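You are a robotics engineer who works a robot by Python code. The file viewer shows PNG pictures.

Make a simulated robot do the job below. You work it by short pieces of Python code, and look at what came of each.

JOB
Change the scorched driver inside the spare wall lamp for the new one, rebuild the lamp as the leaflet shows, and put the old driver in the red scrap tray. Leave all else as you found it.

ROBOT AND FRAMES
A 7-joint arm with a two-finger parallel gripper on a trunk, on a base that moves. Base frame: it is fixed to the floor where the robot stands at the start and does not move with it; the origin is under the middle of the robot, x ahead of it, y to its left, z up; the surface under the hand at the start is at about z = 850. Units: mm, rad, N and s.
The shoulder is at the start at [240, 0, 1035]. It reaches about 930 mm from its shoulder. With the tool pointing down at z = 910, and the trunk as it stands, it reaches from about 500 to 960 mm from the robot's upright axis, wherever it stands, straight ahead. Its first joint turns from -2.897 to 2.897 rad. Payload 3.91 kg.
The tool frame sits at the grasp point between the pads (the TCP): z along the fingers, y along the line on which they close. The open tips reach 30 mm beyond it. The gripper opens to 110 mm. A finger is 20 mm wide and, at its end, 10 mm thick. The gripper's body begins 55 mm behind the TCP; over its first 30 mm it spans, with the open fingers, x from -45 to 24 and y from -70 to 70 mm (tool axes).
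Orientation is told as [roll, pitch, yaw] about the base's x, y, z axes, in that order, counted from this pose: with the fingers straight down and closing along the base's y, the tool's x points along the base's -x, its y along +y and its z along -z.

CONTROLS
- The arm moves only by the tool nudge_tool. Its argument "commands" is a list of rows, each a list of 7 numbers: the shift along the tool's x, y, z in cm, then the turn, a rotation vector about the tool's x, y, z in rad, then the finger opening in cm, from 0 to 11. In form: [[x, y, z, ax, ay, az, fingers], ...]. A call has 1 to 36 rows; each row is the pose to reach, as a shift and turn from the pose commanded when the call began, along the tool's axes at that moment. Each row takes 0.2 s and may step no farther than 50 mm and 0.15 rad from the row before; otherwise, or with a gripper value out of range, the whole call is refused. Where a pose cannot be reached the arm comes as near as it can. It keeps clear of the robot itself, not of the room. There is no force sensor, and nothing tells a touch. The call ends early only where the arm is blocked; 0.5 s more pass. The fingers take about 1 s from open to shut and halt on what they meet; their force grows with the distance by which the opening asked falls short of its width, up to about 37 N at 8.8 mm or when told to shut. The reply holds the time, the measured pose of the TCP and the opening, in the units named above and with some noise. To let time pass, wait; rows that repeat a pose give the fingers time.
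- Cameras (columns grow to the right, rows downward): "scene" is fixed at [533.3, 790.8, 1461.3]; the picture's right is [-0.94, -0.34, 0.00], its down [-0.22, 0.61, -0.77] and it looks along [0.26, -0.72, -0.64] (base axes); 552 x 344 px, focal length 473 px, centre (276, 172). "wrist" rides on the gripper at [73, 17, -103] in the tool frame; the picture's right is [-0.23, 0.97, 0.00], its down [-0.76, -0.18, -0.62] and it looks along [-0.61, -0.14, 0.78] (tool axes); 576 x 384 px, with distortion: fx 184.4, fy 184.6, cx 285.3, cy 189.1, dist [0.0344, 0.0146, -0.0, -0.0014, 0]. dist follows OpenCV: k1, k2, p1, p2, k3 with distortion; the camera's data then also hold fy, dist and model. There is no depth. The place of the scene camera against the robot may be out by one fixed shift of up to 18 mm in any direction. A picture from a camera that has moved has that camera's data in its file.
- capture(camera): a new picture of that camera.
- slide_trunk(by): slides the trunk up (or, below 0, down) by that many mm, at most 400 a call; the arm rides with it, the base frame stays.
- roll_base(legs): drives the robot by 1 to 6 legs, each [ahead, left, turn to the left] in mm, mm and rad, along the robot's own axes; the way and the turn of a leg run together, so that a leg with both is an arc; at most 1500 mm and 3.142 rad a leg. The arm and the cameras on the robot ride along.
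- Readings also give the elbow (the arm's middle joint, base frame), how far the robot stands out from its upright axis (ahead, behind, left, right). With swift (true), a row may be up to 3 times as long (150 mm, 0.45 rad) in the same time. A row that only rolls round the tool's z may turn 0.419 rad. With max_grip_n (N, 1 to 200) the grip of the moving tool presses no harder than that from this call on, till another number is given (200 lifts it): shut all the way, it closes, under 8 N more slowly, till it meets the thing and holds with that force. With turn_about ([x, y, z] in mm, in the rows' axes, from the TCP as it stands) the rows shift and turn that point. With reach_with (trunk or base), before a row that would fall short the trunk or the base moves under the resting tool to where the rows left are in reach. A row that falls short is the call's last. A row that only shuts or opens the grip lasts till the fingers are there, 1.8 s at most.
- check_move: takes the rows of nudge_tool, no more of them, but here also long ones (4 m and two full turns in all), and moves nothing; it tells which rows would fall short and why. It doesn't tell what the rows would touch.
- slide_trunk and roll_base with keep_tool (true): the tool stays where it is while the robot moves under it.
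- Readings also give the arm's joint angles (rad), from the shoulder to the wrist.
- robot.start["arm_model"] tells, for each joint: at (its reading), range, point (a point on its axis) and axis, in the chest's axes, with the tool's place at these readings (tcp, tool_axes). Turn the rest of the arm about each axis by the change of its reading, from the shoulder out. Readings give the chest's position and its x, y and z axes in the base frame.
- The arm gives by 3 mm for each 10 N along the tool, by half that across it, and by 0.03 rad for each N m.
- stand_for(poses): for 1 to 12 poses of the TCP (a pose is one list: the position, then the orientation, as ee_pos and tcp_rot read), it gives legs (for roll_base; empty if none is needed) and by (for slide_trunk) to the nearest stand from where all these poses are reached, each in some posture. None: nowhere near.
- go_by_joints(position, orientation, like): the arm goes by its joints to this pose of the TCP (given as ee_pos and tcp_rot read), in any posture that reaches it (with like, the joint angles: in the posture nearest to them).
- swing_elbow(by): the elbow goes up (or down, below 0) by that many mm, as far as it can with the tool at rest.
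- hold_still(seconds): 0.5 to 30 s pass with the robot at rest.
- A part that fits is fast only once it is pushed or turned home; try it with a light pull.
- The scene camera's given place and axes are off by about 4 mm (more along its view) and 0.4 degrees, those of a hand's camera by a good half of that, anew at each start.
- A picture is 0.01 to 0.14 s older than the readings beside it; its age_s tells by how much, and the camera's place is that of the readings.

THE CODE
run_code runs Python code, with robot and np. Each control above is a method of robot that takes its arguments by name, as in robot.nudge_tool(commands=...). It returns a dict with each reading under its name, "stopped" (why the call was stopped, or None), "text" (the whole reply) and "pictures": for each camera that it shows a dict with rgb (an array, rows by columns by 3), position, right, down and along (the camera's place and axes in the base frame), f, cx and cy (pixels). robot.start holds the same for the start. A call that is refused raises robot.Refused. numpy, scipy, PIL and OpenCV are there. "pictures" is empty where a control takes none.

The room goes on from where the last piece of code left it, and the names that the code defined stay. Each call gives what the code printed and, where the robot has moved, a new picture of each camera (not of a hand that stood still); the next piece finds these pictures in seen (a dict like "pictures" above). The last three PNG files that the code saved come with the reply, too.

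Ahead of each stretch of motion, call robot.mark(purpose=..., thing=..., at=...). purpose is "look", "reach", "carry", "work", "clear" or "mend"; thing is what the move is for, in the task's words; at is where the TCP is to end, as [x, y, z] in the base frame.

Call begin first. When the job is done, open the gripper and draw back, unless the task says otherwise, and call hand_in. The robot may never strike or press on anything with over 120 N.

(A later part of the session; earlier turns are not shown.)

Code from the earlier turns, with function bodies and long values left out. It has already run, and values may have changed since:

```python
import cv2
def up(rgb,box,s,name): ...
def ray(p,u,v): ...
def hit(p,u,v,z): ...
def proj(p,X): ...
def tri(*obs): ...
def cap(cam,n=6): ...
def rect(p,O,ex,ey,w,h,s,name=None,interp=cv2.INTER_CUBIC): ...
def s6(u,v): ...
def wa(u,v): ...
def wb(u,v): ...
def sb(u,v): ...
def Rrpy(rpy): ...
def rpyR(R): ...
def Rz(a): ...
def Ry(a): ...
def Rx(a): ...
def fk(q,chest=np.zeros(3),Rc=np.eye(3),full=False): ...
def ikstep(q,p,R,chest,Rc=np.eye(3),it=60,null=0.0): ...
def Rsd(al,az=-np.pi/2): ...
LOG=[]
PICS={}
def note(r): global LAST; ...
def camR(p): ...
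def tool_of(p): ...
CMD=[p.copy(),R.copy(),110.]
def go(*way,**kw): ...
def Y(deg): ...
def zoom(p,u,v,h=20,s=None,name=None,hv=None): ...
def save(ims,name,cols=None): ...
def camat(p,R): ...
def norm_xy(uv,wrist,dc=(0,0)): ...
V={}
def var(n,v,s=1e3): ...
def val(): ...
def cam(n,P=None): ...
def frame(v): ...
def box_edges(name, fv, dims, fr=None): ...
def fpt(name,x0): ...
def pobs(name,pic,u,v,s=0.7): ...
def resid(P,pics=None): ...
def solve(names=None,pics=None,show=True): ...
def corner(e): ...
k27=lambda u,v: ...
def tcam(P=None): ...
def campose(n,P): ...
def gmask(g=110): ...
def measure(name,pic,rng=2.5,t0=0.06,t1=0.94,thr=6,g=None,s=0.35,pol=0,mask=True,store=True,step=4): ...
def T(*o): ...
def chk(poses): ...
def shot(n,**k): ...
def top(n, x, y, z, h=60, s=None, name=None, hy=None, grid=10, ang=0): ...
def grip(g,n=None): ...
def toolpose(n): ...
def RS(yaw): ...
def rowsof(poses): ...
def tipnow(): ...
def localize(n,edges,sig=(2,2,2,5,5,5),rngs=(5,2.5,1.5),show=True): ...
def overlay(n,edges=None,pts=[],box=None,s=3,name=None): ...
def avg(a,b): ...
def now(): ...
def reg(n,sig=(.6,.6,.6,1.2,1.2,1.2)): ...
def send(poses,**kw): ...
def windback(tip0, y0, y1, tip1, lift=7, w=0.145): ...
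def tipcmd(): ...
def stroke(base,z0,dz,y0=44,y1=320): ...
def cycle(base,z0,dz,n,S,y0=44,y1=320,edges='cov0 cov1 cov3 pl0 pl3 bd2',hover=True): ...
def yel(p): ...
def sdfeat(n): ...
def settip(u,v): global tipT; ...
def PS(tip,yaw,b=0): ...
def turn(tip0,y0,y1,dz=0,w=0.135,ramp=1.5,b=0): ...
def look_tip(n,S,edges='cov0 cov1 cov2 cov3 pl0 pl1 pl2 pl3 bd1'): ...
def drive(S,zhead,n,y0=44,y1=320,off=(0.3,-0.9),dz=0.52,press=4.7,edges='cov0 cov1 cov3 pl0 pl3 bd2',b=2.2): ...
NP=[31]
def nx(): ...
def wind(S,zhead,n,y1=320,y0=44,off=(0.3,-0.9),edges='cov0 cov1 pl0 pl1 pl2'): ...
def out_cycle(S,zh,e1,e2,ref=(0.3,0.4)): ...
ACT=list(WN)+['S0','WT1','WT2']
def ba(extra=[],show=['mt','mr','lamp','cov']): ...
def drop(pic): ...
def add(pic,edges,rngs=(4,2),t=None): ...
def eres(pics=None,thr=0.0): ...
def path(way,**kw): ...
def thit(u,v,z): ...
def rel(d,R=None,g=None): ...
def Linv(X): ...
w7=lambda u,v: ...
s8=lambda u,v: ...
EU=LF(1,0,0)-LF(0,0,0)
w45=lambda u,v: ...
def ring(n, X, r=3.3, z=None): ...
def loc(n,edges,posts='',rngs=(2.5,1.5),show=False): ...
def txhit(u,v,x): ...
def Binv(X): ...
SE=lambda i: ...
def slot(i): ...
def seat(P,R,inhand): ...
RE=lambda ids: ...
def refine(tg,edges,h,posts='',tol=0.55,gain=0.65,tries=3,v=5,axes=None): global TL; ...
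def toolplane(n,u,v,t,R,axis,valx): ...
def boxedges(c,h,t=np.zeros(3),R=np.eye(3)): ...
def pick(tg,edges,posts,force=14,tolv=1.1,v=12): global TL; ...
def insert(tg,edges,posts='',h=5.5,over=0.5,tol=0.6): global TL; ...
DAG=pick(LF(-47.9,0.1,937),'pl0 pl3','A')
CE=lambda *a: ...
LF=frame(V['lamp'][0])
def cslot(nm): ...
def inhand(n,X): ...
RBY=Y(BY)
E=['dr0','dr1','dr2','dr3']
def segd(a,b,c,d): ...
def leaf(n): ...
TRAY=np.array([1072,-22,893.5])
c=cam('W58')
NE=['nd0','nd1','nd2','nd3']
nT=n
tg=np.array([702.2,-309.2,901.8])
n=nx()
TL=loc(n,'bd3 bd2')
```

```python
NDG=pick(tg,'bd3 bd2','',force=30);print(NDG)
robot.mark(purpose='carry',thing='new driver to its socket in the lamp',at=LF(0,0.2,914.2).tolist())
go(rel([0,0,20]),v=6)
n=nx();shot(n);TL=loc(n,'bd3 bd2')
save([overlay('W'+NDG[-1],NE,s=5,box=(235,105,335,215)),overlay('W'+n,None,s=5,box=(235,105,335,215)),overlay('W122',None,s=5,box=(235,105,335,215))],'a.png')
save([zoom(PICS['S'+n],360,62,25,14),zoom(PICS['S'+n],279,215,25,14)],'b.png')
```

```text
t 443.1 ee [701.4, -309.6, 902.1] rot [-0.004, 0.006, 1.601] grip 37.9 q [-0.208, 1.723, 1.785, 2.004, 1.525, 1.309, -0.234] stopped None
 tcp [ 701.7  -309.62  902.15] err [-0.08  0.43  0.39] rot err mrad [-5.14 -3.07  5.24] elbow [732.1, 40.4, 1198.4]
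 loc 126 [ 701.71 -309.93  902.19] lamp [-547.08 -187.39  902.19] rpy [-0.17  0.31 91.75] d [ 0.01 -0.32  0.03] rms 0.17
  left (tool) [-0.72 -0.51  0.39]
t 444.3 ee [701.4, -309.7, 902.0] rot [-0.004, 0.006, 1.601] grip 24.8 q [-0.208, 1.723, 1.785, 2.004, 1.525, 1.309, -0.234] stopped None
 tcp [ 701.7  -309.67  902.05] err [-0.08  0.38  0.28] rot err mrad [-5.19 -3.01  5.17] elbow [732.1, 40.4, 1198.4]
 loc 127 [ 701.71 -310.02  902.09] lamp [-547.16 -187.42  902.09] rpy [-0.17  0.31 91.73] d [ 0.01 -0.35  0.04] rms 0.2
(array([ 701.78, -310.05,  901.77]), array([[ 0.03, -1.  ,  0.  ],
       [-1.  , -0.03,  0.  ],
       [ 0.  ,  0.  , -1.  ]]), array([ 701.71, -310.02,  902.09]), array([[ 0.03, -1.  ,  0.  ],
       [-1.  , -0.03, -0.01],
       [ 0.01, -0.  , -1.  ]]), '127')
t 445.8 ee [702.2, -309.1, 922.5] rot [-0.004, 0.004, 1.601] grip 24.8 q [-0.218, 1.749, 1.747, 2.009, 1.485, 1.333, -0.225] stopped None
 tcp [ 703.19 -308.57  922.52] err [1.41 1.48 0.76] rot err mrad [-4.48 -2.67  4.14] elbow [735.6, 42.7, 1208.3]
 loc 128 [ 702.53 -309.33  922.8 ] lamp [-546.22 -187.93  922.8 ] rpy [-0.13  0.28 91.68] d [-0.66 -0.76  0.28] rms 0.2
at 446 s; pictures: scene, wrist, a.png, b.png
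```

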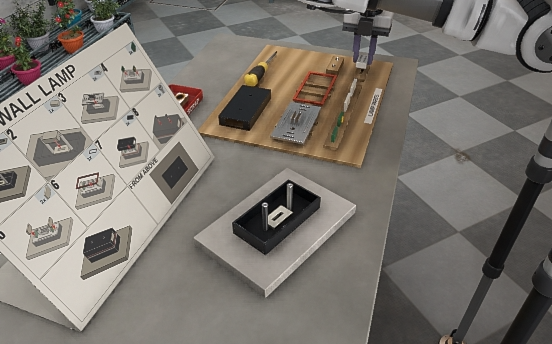

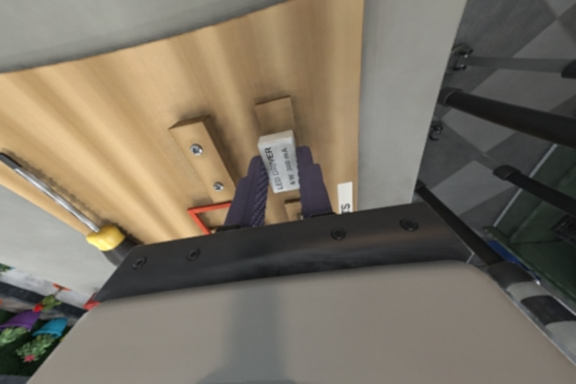

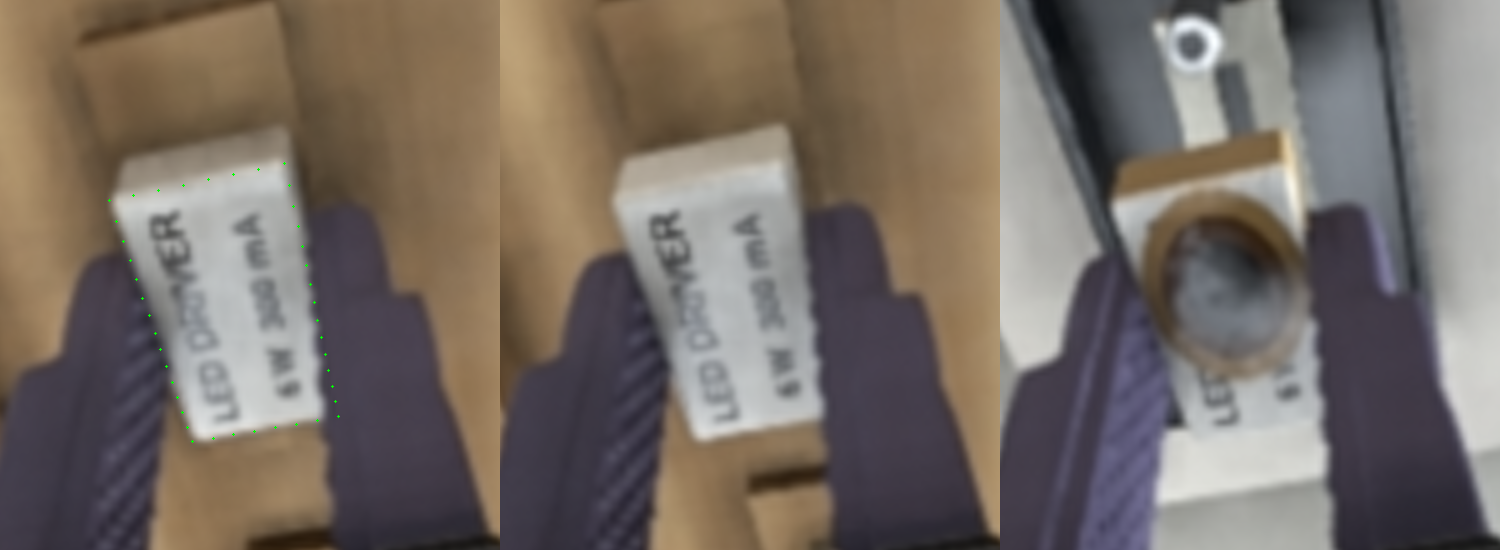

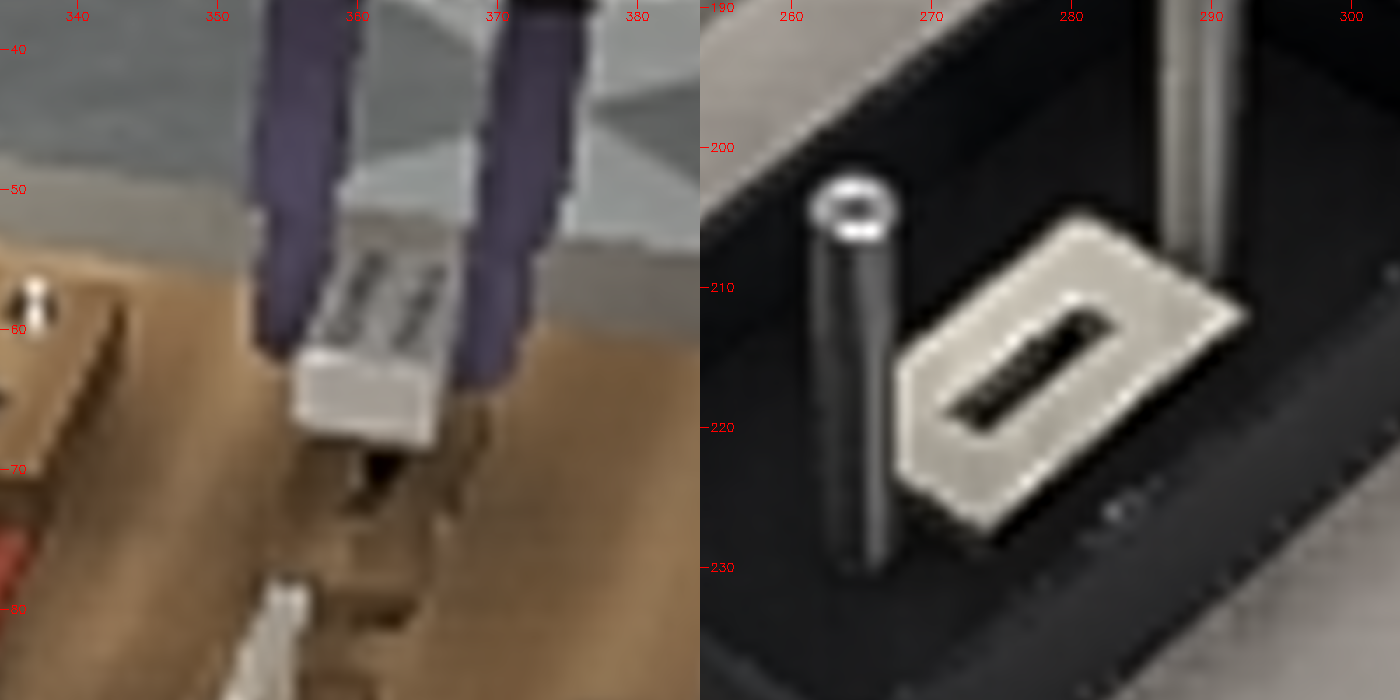

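```python
tg=LF(-0.35,0.23,914.1)
go(rel([0,0,60]),(tg+[0,-40,85],DAG[1],0),(tg+[0.3,-0.8,52],DAG[1],0),blend=[30,25])
n=nx();shot(n);TL=loc(n,'pl0 pl1 pl3',posts='A');print(tg-TL[0])
save([overlay('W'+n,None,s=4,box=(200,60,370,230)),zoom(PICS['S'+n],277,200,35,10)],'a.png')
```

```text
t 449.6 ee [721.2, 268.0, 966.4] rot [-0.003, -0.001, 1.205] grip 24.8 q [-1.691, 1.658, 1.559, 2.047, 1.489, 1.539, 1.583] stopped None
 tcp [721.54 267.86 965.72] err [-0.99  0.94 -0.38] rot err mrad [-0.47 -1.4  -0.07] elbow [372.9, 360.5, 1179.0]
 loc 129 [721.82 267.74 966.58] lamp [ -0.49   0.62 966.58] rpy [-0.11 -0.02 69.01] d [ 0.28 -0.13  0.87] rms 0.2
[  0.42  -0.01 -52.48]
at 450 s; pictures: scene, wrist, a.png
```

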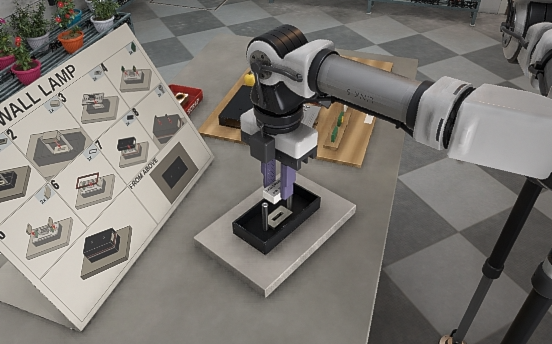

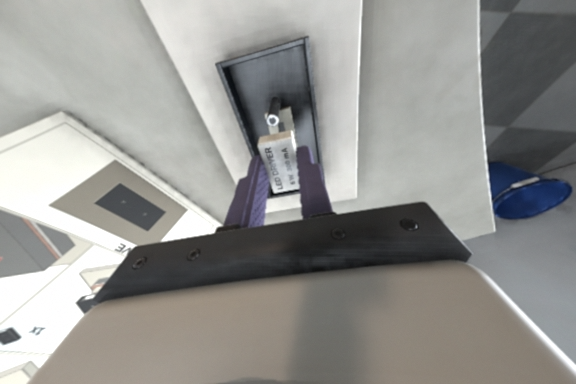

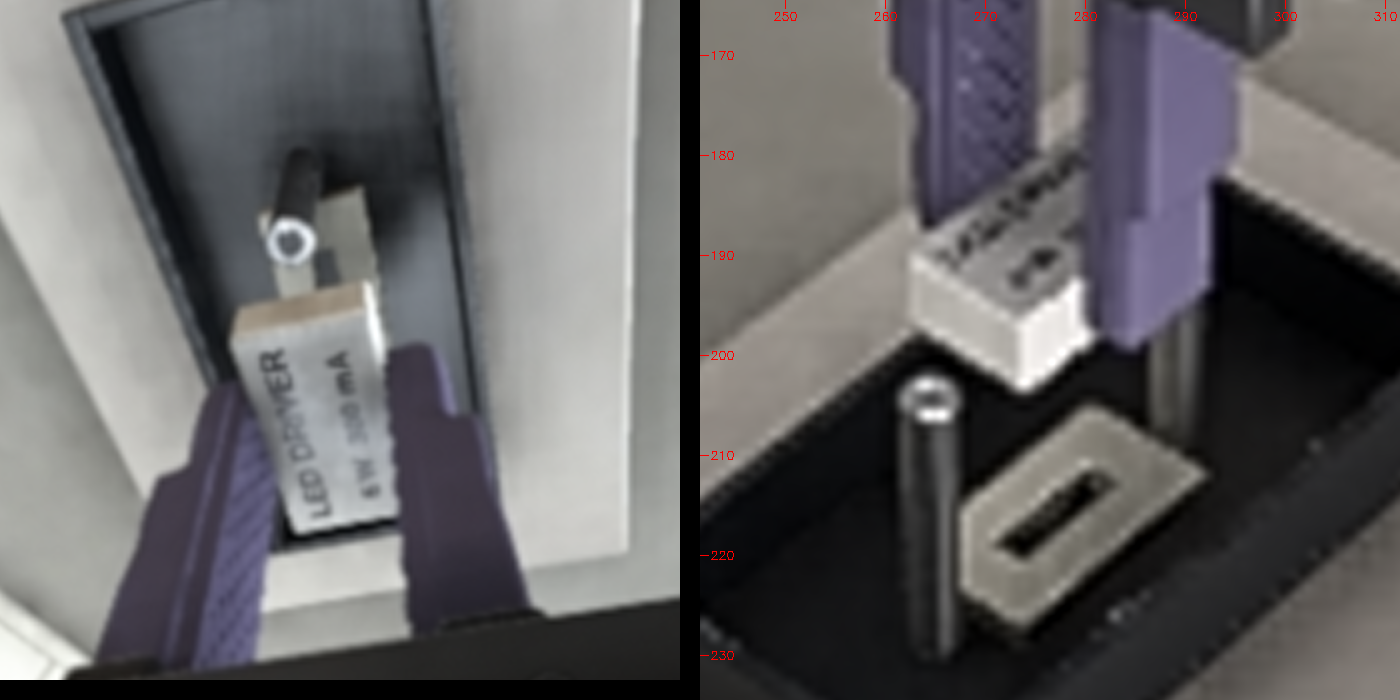

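```python
ED='pl0 pl1 pl3'
ok=refine(tg,ED,8,posts='A',v=14,tol=0.5);print(ok)
if ok:
    robot.mark(purpose='work',thing='push the new driver home',at=tg.tolist())
    go(rel([0,0,tg[2]-TL[0][2]-2.0]),v=3);n=nx();shot(n);TL=loc(n,ED,'A');print('seated?',tg-TL[0])
n=str(NP[0]-1)
save([overlay('W'+n,E,s=4,box=(200,60,370,230)),overlay('W120',E,s=4,box=(200,60,370,230))],'a.png')
save([zoom(PICS['S'+n],277,210,35,10),zoom(PICS['S120'],277,210,35,10)],'b.png')
```

```text
t 450.9 ee [721.2, 267.4, 922.2] rot [-0.003, -0.001, 1.205] grip 24.8 q [-1.686, 1.607, 1.649, 2.049, 1.576, 1.484, 1.574] stopped None
 tcp [722.29 266.98 921.94] err [-0.51  0.06  0.33] rot err mrad [ 0.22 -2.11  1.05] elbow [376.2, 359.8, 1157.8]
 loc 130 [721.91 266.99 921.61] lamp [ -1.16   0.27 921.61] rpy [-0.1  -0.06 69.06] d [-0.38  0.   -0.33] rms 0.07
  left [0.32 0.74 0.49]
t 451.4 ee [721.5, 267.8, 922.2] rot [0.002, 0.0, 1.204] grip 24.8 q [-1.682, 1.607, 1.651, 2.046, 1.574, 1.485, 1.576] stopped None
 tcp [722.49 267.63 921.98] err [-0.52  0.22  0.36] rot err mrad [0.74 2.05 0.26] elbow [376.2, 359.8, 1157.8]
 loc 131 [722.21 267.2  921.86] lamp [ -0.85   0.07 921.86] rpy [ 0.12  0.01 69.02] d [-0.29 -0.42 -0.12] rms 0.11
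  left [0.03 0.52 0.24]
t 451.9 ee [721.4, 268.4, 922.5] rot [0.002, 0.0, 1.204] grip 24.8 q [-1.682, 1.607, 1.651, 2.044, 1.574, 1.485, 1.576] stopped None
 tcp [722.57 268.15 922.13] err [-0.45  0.4   0.51] rot err mrad [0.96 2.35 0.19] elbow [372.8, 363.3, 1159.7]
 loc 132 [722.4  267.75 921.95] lamp [ -0.27   0.09 921.95] rpy [ 0.14  0.   69.02] d [-0.17 -0.4  -0.18] rms 0.09
  left [-0.16 -0.02  0.15]
True
t 453.3 ee [722.1, 269.4, 917.5] rot [-0.004, -0.003, 1.203] grip 24.8 q [-1.684, 1.604, 1.658, 2.046, 1.585, 1.475, 1.578] stopped None
 tcp [722.12 268.85 917.75] err [-0.89  1.1   5.98] rot err mrad [ 2.31 -3.65 -1.68] elbow [373.9, 362.9, 1156.2]
post A not used 72.45371 [-0.25  0.88  0.  ]
 loc 133 [722.64 268.65 918.12] lamp [  0.66   0.18 918.12] rpy [-0.16 -0.19 68.92] d [ 0.52 -0.2   0.37] rms 0.1
seated? [-0.41 -0.92 -4.02]
at 453 s; pictures: scene, wrist, a.png, b.png
```

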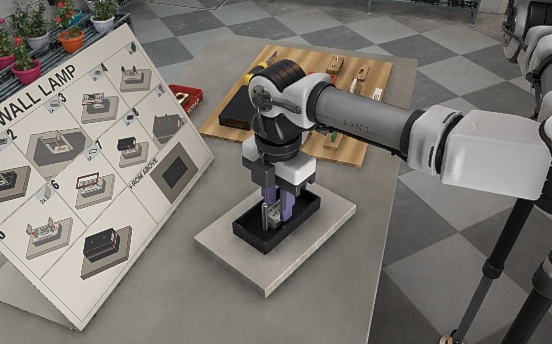

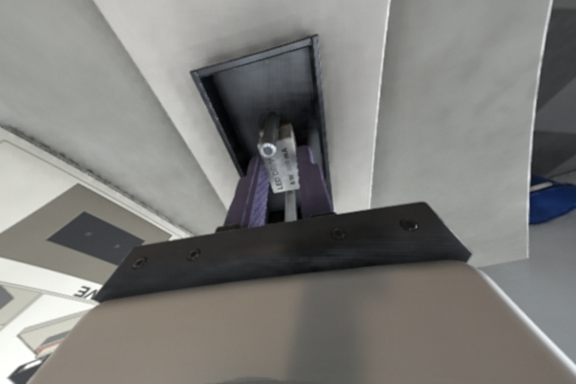

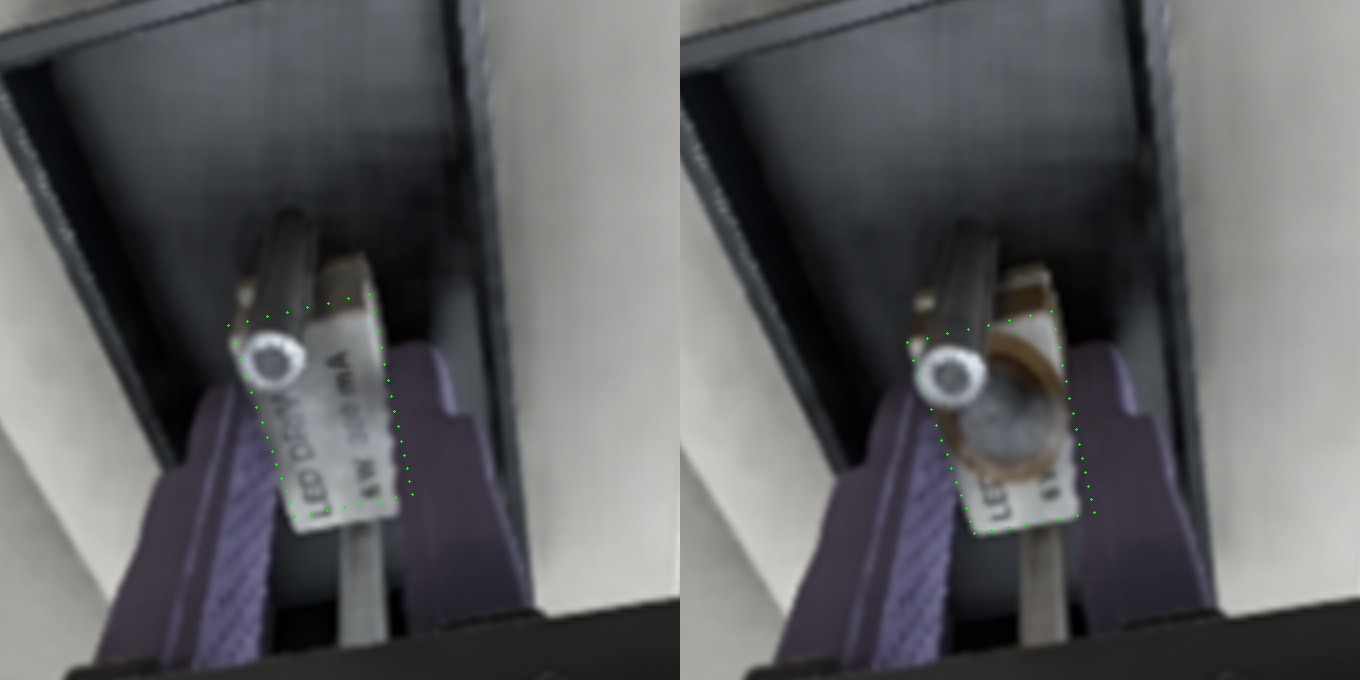

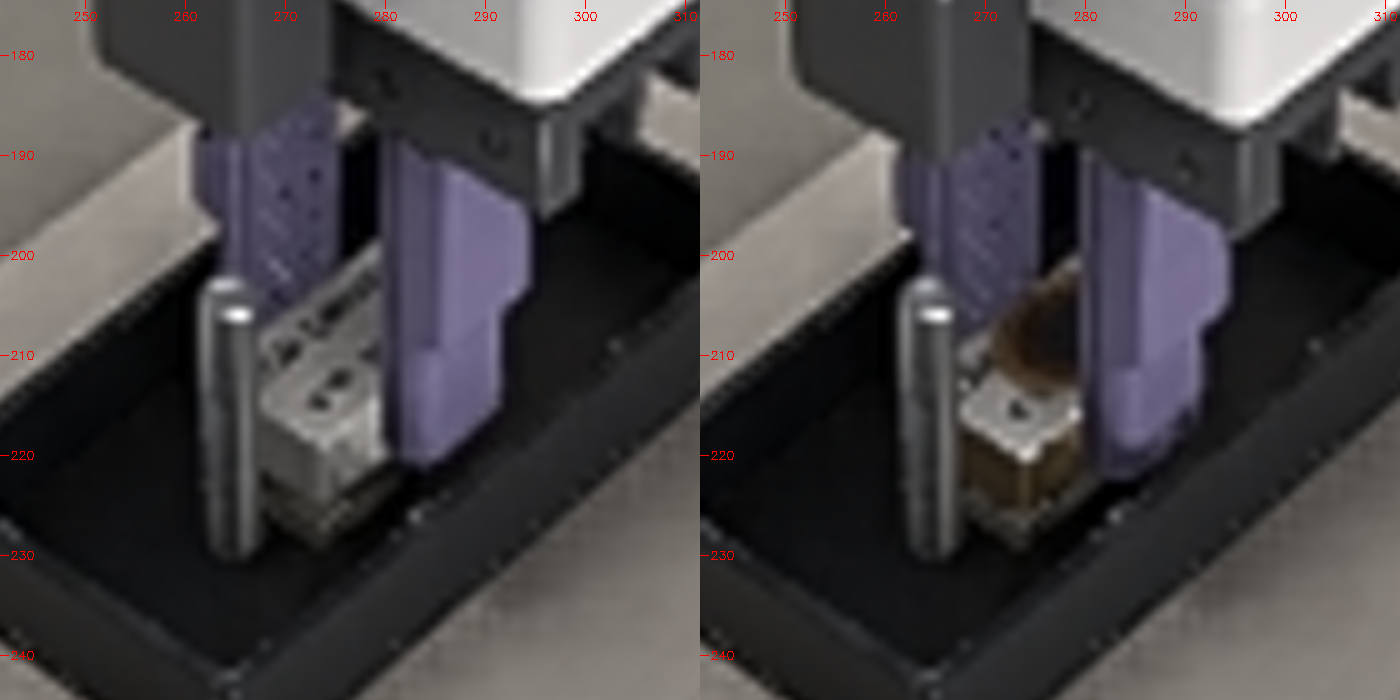

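```python
robot.mark(purpose='mend',thing='slide the new driver tab into its slot',at=tg.tolist())
go(rel(np.array([0,0,4.2])-0.5*EU),rel(np.array([0,0,4.2])-1.3*EU),v=2,blend=0)
n=nx();shot(n);TL=loc(n,ED,'A');print('seated?',tg-TL[0])
```

```text
t 454.4 ee [722.1, 269.3, 917.4] rot [-0.002, -0.003, 1.205] grip 24.8 q [-1.684, 1.606, 1.658, 2.047, 1.585, 1.477, 1.576] stopped None
 tcp [722.11 268.79 917.65] err [-0.44  2.25  1.68] rot err mrad [ 2.88 -2.36 -0.21] elbow [375.2, 361.2, 1156.8]
post A not used 80.5629 [-0.25  0.88  0.  ]
 loc 134 [722.68 268.57 918.05] lamp [  0.59   0.12 918.05] rpy [-0.08 -0.19 69.  ] d [ 0.57 -0.22  0.4 ] rms 0.09
seated? [-0.44 -0.84 -3.95]
at 454 s; pictures: scene, wrist
```

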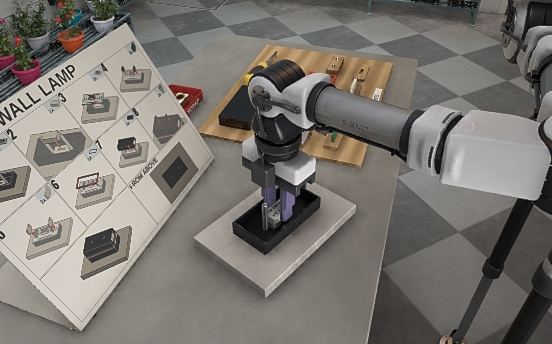

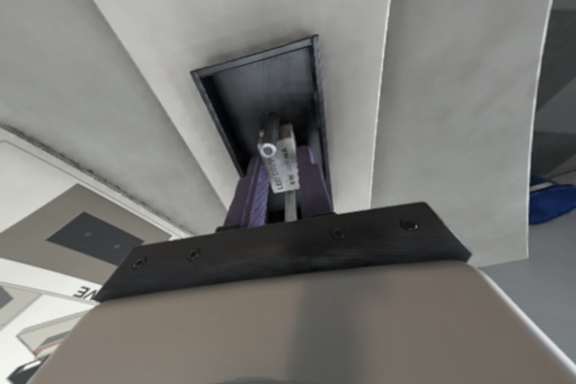

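```python
go(rel([0,0,2.4]),v=2)
n=nx();shot(n);TL=loc(n,ED,'A');print('left',tg-TL[0],CMD[0])
```

```text
t 455.2 ee [722.1, 269.3, 917.4] rot [-0.004, -0.005, 1.205] grip 24.8 q [-1.688, 1.606, 1.658, 2.051, 1.585, 1.475, 1.574] stopped None
 tcp [722.11 268.75 917.68] err [-0.44  2.22 -0.68] rot err mrad [ 3.62 -4.18 -0.2 ] elbow [373.8, 362.2, 1155.0]
post A not used 77.09482 [-0.12  0.88  0.  ]
 loc 135 [722.61 268.56 918.04] lamp [  0.57   0.18 918.04] rpy [-0.16 -0.27 69.  ] d [ 0.5  -0.19  0.36] rms 0.1
left [-0.38 -0.84 -3.94] [722.55 266.53 918.37]
at 455 s; pictures: scene, wrist
```

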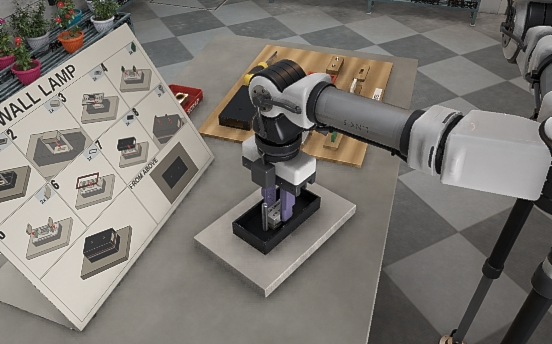

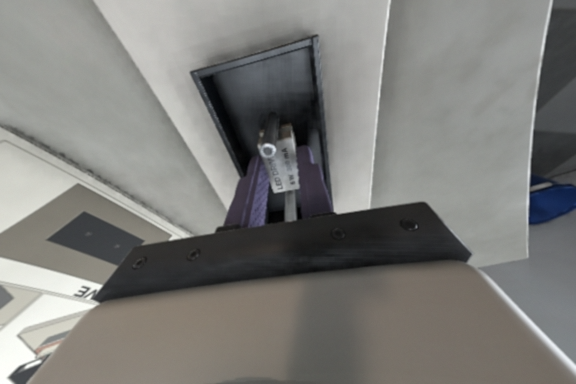

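```python
go(rel([0,0.3,1.3]),v=2)
n=nx();shot(n);TL=loc(n,ED,'A');print('left',tg-TL[0],CMD[0])
save([zoom(PICS['S'+n],277,215,20,17),zoom(PICS['S120'],277,215,20,17)],'b.png')
```

```text
t 455.9 ee [722.2, 269.4, 917.7] rot [-0.001, 0.001, 1.205] grip 24.8 q [-1.686, 1.606, 1.656, 2.047, 1.58, 1.477, 1.576] stopped None
 tcp [722.91 268.3  917.43] err [ 0.36  1.47 -2.24] rot err mrad [-0.07 -1.35  0.89] elbow [373.7, 364.0, 1157.0]
post A not used 68.34976 [0.25 0.12 0.  ]
 loc 136 [723.05 268.25 917.53] lamp [  0.43  -0.35 917.53] rpy [-0.08 -0.02 69.06] d [ 0.15 -0.06  0.1 ] rms 0.08
left [-0.82 -0.52 -3.43] [722.55 266.83 919.67]
at 456 s; pictures: scene, wrist, b.png
```

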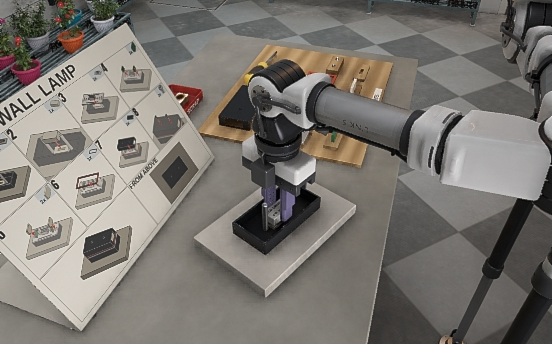

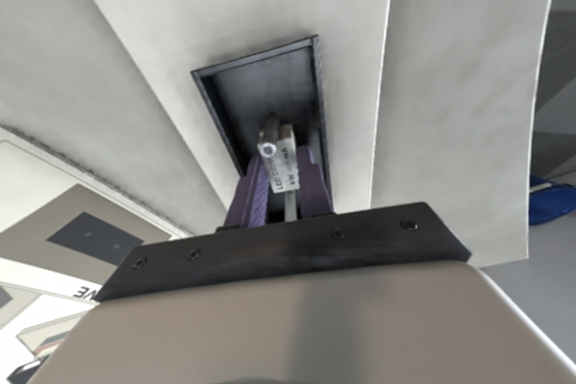

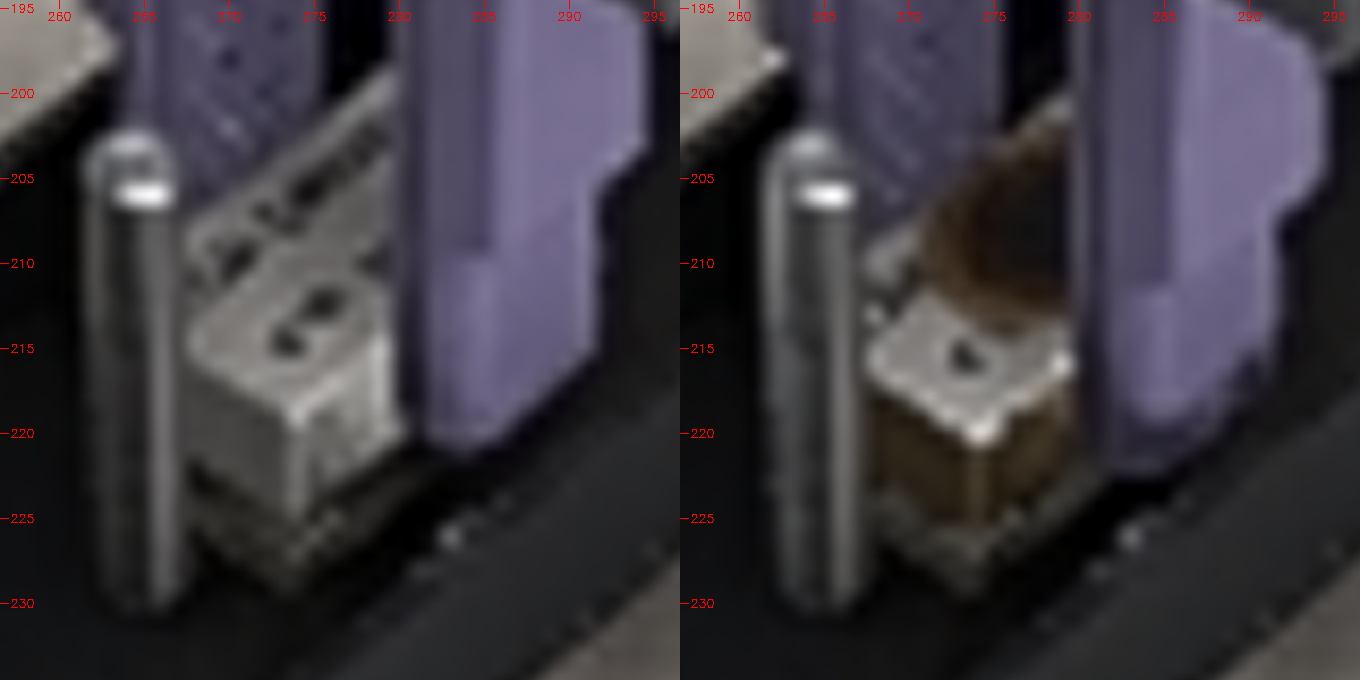

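```python
var('skp',[722.4,268.1,69.0]);var('sk',[23.5,13.5,879.0,12.5,3.0])
box_edges('sk','skp',lambda P:(-P['sk'][0],P['sk'][0],-P['sk'][1],P['sk'][1],P['sk'][2]))
box_edges('ss','skp',lambda P:(-P['sk'][3],P['sk'][3],-P['sk'][4],P['sk'][4],P['sk'][2]))
ims=[]
for p in ['W122','W129','S128']:
    ims.append(top(p,722.57,267.97,879,h=35,hy=25,s=11,ang=69.02,grid=5))
save(ims,'a.png')
ims=[]
for p,z in [('W118',894),('W119',894),('W132',901.8),('W136',897.4)]:
    ims.append(top(p,722.57,267.97,z,h=35,hy=20,s=10,ang=69.02,grid=5))
save(ims,'b.png')
for l in LOG[-14:]: print(l[0],l[1],tool_of(l[2])[0])
```

```text
[1071.8  -21.7  894.2] [0.  0.  1.6] [1073.29  -21.07  891.59]
[1071.8  -20.9  939.6] [0.  0.  1.6] [1072.98  -20.71  939.05]
[ 702.5 -309.2  927.9] [-0.    0.01  1.6 ] [ 703.62 -309.84  927.87]
[ 701.4 -309.6  902.1] [-0.    0.01  1.6 ] [ 702.   -309.63  902.21]
[ 701.4 -309.7  902. ] [-0.    0.01  1.6 ] [ 702.   -309.64  902.1 ]
[ 702.2 -309.1  922.5] [-0.   0.   1.6] [ 704.18 -308.03  922.55]
[721.2 268.  966.4] [-0.   -0.    1.21] [721.88 267.73 965.04]
[721.2 267.4 922.2] [-0.   -0.    1.21] [723.39 266.56 921.68]
[721.5 267.8 922.2] [0.  0.  1.2] [723.48 267.46 921.75]
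[721.4 268.4 922.5] [0.  0.  1.2] [723.73 267.9  921.75]
[722.1 269.4 917.5] [-0.  -0.   1.2] [722.15 268.29 918.01]
[722.1 269.3 917.4] [-0.   -0.    1.21] [722.12 268.27 917.9 ]
[722.1 269.3 917.4] [-0.   -0.01  1.21] [722.12 268.21 917.97]
[722.2 269.4 917.7] [-0.    0.    1.21] [723.62 267.21 917.16]
at 456 s; pictures: a.png, b.png
```

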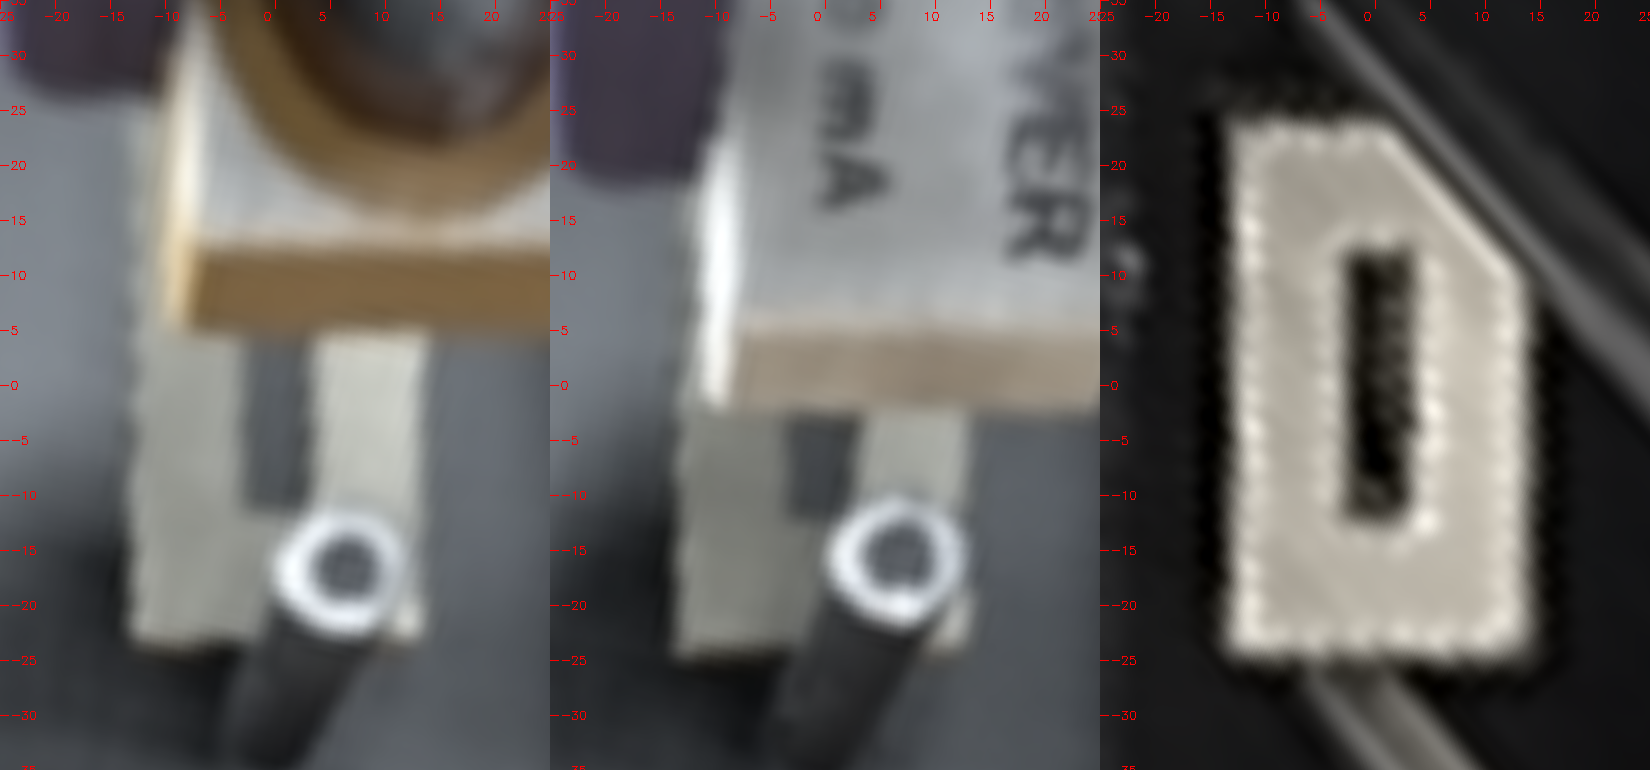

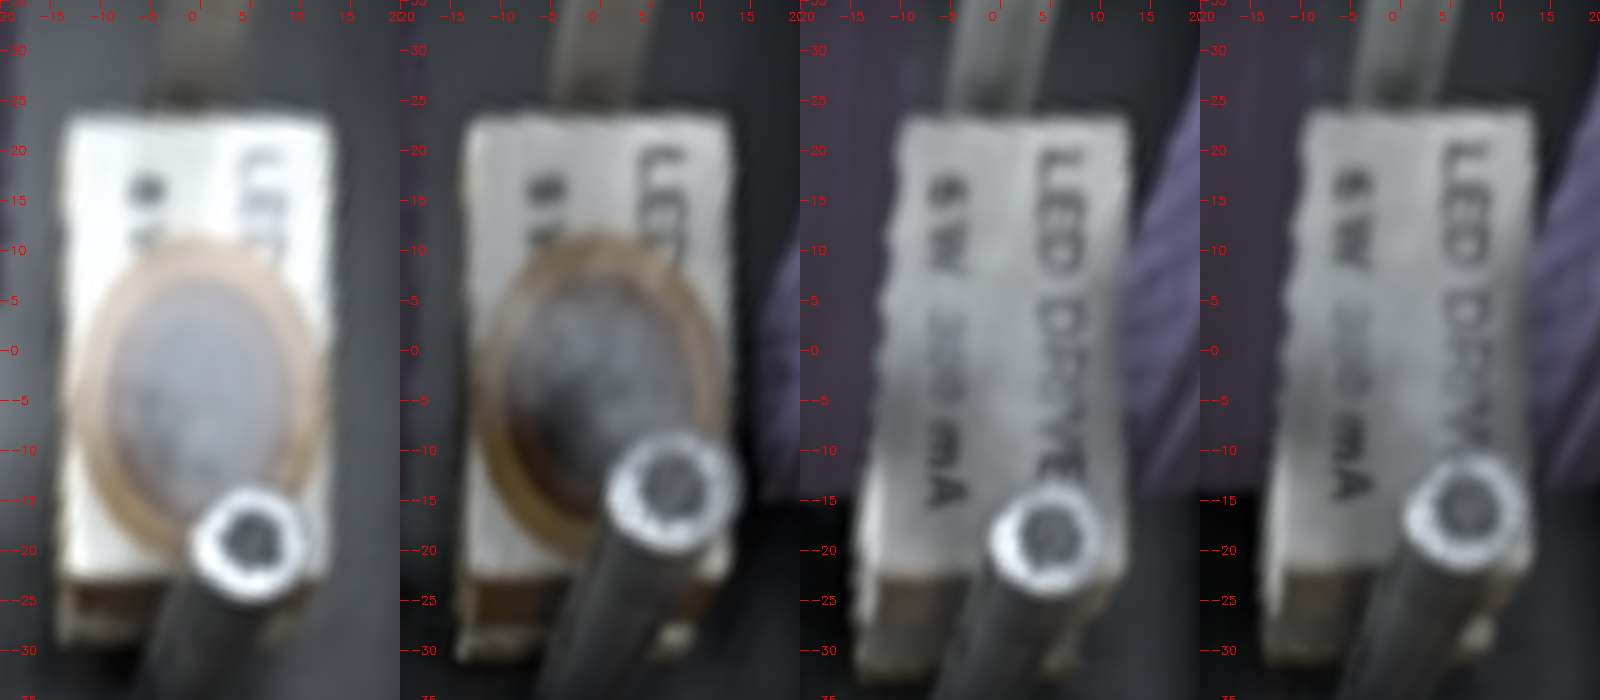

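```python
def shift(a,b,box):
    x0,y0,x1,y1=box
    A=cv2.cvtColor(np.asarray(PICS[a]['rgb']).astype(np.uint8),cv2.COLOR_RGB2GRAY).astype(np.float32);B=cv2.cvtColor(np.asarray(PICS[b]['rgb']).astype(np.uint8),cv2.COLOR_RGB2GRAY).astype(np.float32)
    A=cv2.GaussianBlur(A,(0,0),0.8);B=cv2.GaussianBlur(B,(0,0),0.8)
    W=np.array([[1,0,x0],[0,1,y0]],np.float32)
    cc,W=cv2.findTransformECC(A[y0:y1,x0:x1].copy(),B,W,cv2.MOTION_TRANSLATION,(3,100,1e-6),None,1)
    return (W[:,2]-[x0,y0]).round(2),round(cc,3)
for b in ['132','134','135','136']:
    print(b,'S driver',shift('S133','S'+b,(268,205,279,222)),'S finger',shift('S133','S'+b,(280,196,296,218)),'S wrist',shift('S133','S'+b,(248,60,300,120)))
    print('   W driver',shift('W133','W'+b,(275,168,296,196)),'post',shift('W133','W'+b,(259,141,277,159)),'hous corner',shift('W133','W'+b,(185,62,215,90)),'c2',shift('W133','W'+b,(300,25,328,52)))
print(shift('W120','W121',(275,168,296,196)),shift('W120','W122',(275,168,296,190)),shift('W127','W133',(275,168,296,190)),shift('W128','W133',(275,168,296,190)))
```

```text
132 S driver (array([-0.18, -1.13]), 0.908) S finger (array([-0.03, -1.4 ]), 0.995) S wrist (array([-0.99, -2.07]), 0.972)
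   W driver (array([ 0.07, -0.  ]), 0.995) post (array([19.28, -5.13]), 0.556) hous corner (array([ 2.63, -0.96]), 0.998) c2 (array([-0.38,  0.05]), 0.993)
134 S driver (array([-0.03,  0.07]), 0.998) S finger (array([ 0.02, -0.01]), 0.999) S wrist (array([-0.32,  0.08]), 0.997)
   W driver (array([0.05, 0.  ]), 0.998) post (array([0.03, 0.14]), 0.995) hous corner (array([0.1 , 0.06]), 0.999) c2 (array([0.15, 0.22]), 0.997)
135 S driver (array([-0.  ,  0.11]), 0.997) S finger (array([0.07, 0.11]), 0.997) S wrist (array([ 0.2 , -0.03]), 0.998)
   W driver (array([-0.03,  0.05]), 0.999) post (array([-0.03,  0.28]), 0.991) hous corner (array([0.07, 0.15]), 0.999) c2 (array([0.12, 0.4 ]), 0.998)
136 S driver (array([ 0.08, -0.02]), 0.996) S finger (array([ 0.01, -0.02]), 0.999) S wrist (array([-0.24,  0.12]), 0.997)
   W driver (array([0.  , 0.01]), 0.997) post (array([ 0.19, -0.3 ]), 0.983) hous corner (array([ 0.43, -0.06]), 0.999) c2 (array([0.05, 0.35]), 0.998)
(array([-0.14, -0.18]), 0.981) (array([ 0.05, -0.01]), 0.951) (array([-0.29, -0.09]), 0.915) (array([-0.32, -0.13]), 0.892)
at 456 s; pictures: none, as the robot has not moved
```

```python
robot.mark(purpose='work',thing='push the new driver home',at=tg.tolist())
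go((np.array([722.8,267.4,915.0]),None,None),(np.array([722.8,267.4,907.5]),None,None),v=2.5,blend=1)
n=nx();shot(n);TL=loc(n,ED,'A');print('left',tg-TL[0],CMD[0])
print('in hand',shift('W133','W'+n,(275,168,296,196)),'S driver vs 133',shift('S133','S'+n,(268,205,279,222)))
save([zoom(PICS['S'+n],277,215,20,17),zoom(PICS['S120'],277,215,20,17)],'b.png')
```

```text
t 457.5 ee [722.2, 268.7, 915.2] rot [-0.003, 0.001, 1.205] grip 24.8 q [-1.684, 1.6, 1.665, 2.044, 1.587, 1.471, 1.578] stopped None
 tcp [722.4 268.  915.6] err [-0.4  0.6  8.1] rot err mrad [-2.06 -2.71  0.12] elbow [374.8, 362.6, 1155.7]
post A not used 83.80474 [0.5  0.62 0.  ]
 loc 137 [722.15 268.1  915.42] lamp [ -0.03   0.44 915.42] rpy [-0.18  0.05 69.  ] d [-0.25  0.09 -0.18] rms 0.06
left [ 0.08 -0.37 -1.32] [722.8 267.4 907.5]
in hand (array([0.05, 0.08]), 0.991) S driver vs 133 (array([-0.35,  0.86]), 0.889)
at 458 s; pictures: scene, wrist, b.png
```

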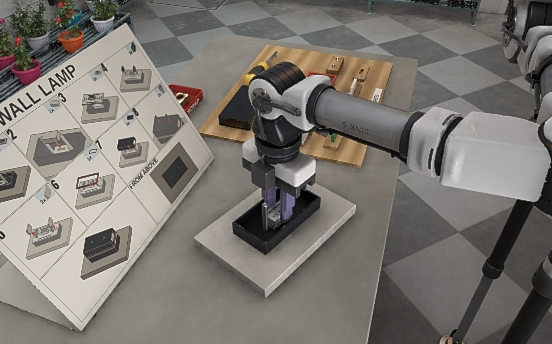

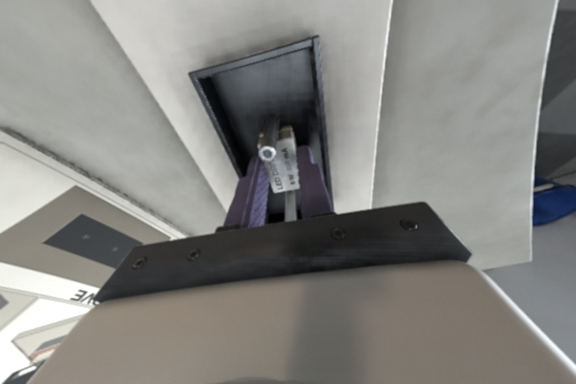

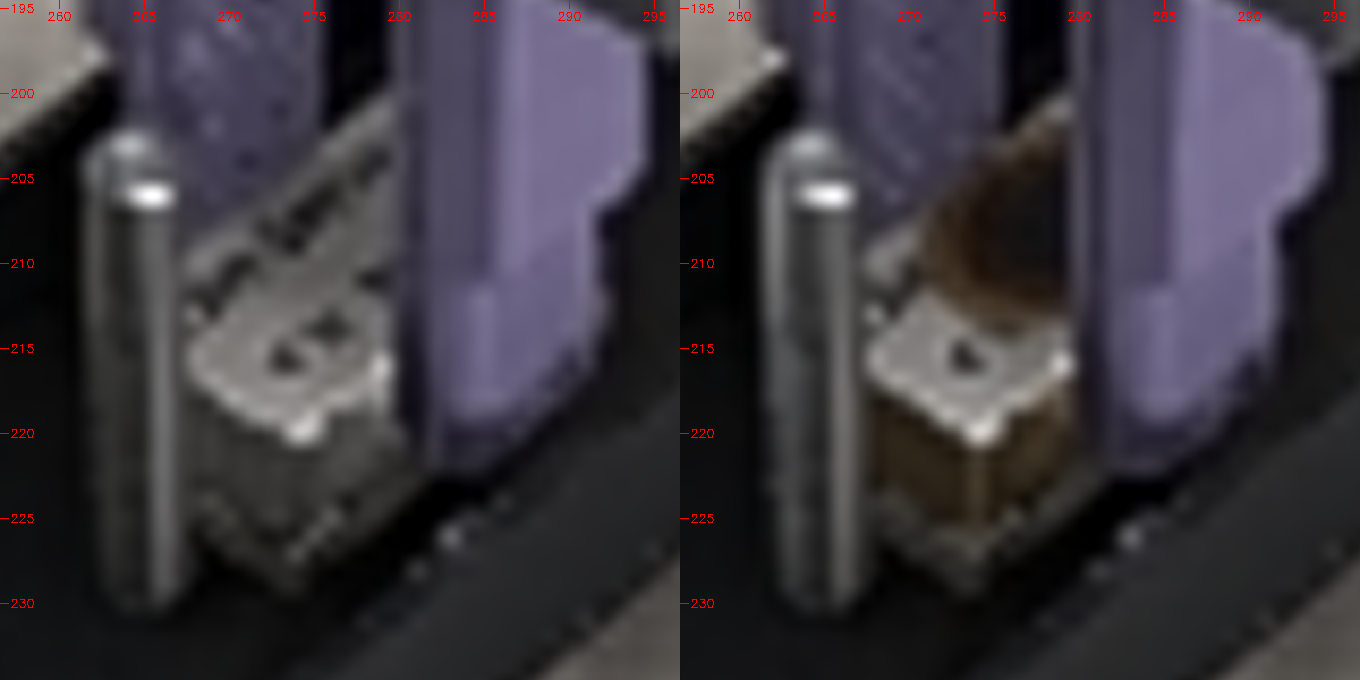

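```python
go((np.array([722.8,267.4,902.5]),None,None),v=2.5)
n=nx();shot(n);TL=loc(n,ED,'A');print('left',tg-TL[0],CMD[0])
print('in hand',shift('W133','W'+n,(275,168,296,196)),'S driver vs 137',shift('S137','S'+n,(268,205,279,222)),'finger vs 120',shift('S120','S'+n,(280,196,296,218)))
print('post vs 120',shift('W120','W'+n,(259,145,277,163)),'corner',shift('W120','W'+n,(185,62,215,90)))
save([zoom(PICS['S'+n],277,215,20,17),zoom(PICS['S120'],277,215,20,17)],'b.png')
save([overlay('W'+n,E,s=6,box=(235,105,335,215)),overlay('W120',E,s=6,box=(235,105,335,215))],'a.png')
```

```text
t 458.4 ee [722.2, 268.6, 915.1] rot [-0.006, -0.003, 1.204] grip 24.8 q [-1.682, 1.599, 1.667, 2.044, 1.59, 1.47, 1.578] stopped None
 tcp [722.74 268.35 915.12] err [-0.06  0.95 12.62] rot err mrad [ 0.07 -5.41 -0.11] elbow [374.0, 362.0, 1154.5]
post A not used 84.34767 [0.75 0.88 0.  ]
 loc 138 [722.51 268.44 914.95] lamp [  0.41   0.23 914.95] rpy [-0.28 -0.11 68.99] d [-0.24  0.09 -0.17] rms 0.07
left [-0.27 -0.71 -0.85] [722.8 267.4 902.5]
in hand (array([0.04, 0.09]), 0.989) S driver vs 137 (array([-0.1 , -0.03]), 0.995) finger vs 120 (array([ 0.14, -0.32]), 0.995)
post vs 120 (array([-0.08, -0.21]), 0.954) corner (array([ 0.47, -0.22]), 0.999)
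at 458 s; pictures: scene, wrist, b.png, a.png
```

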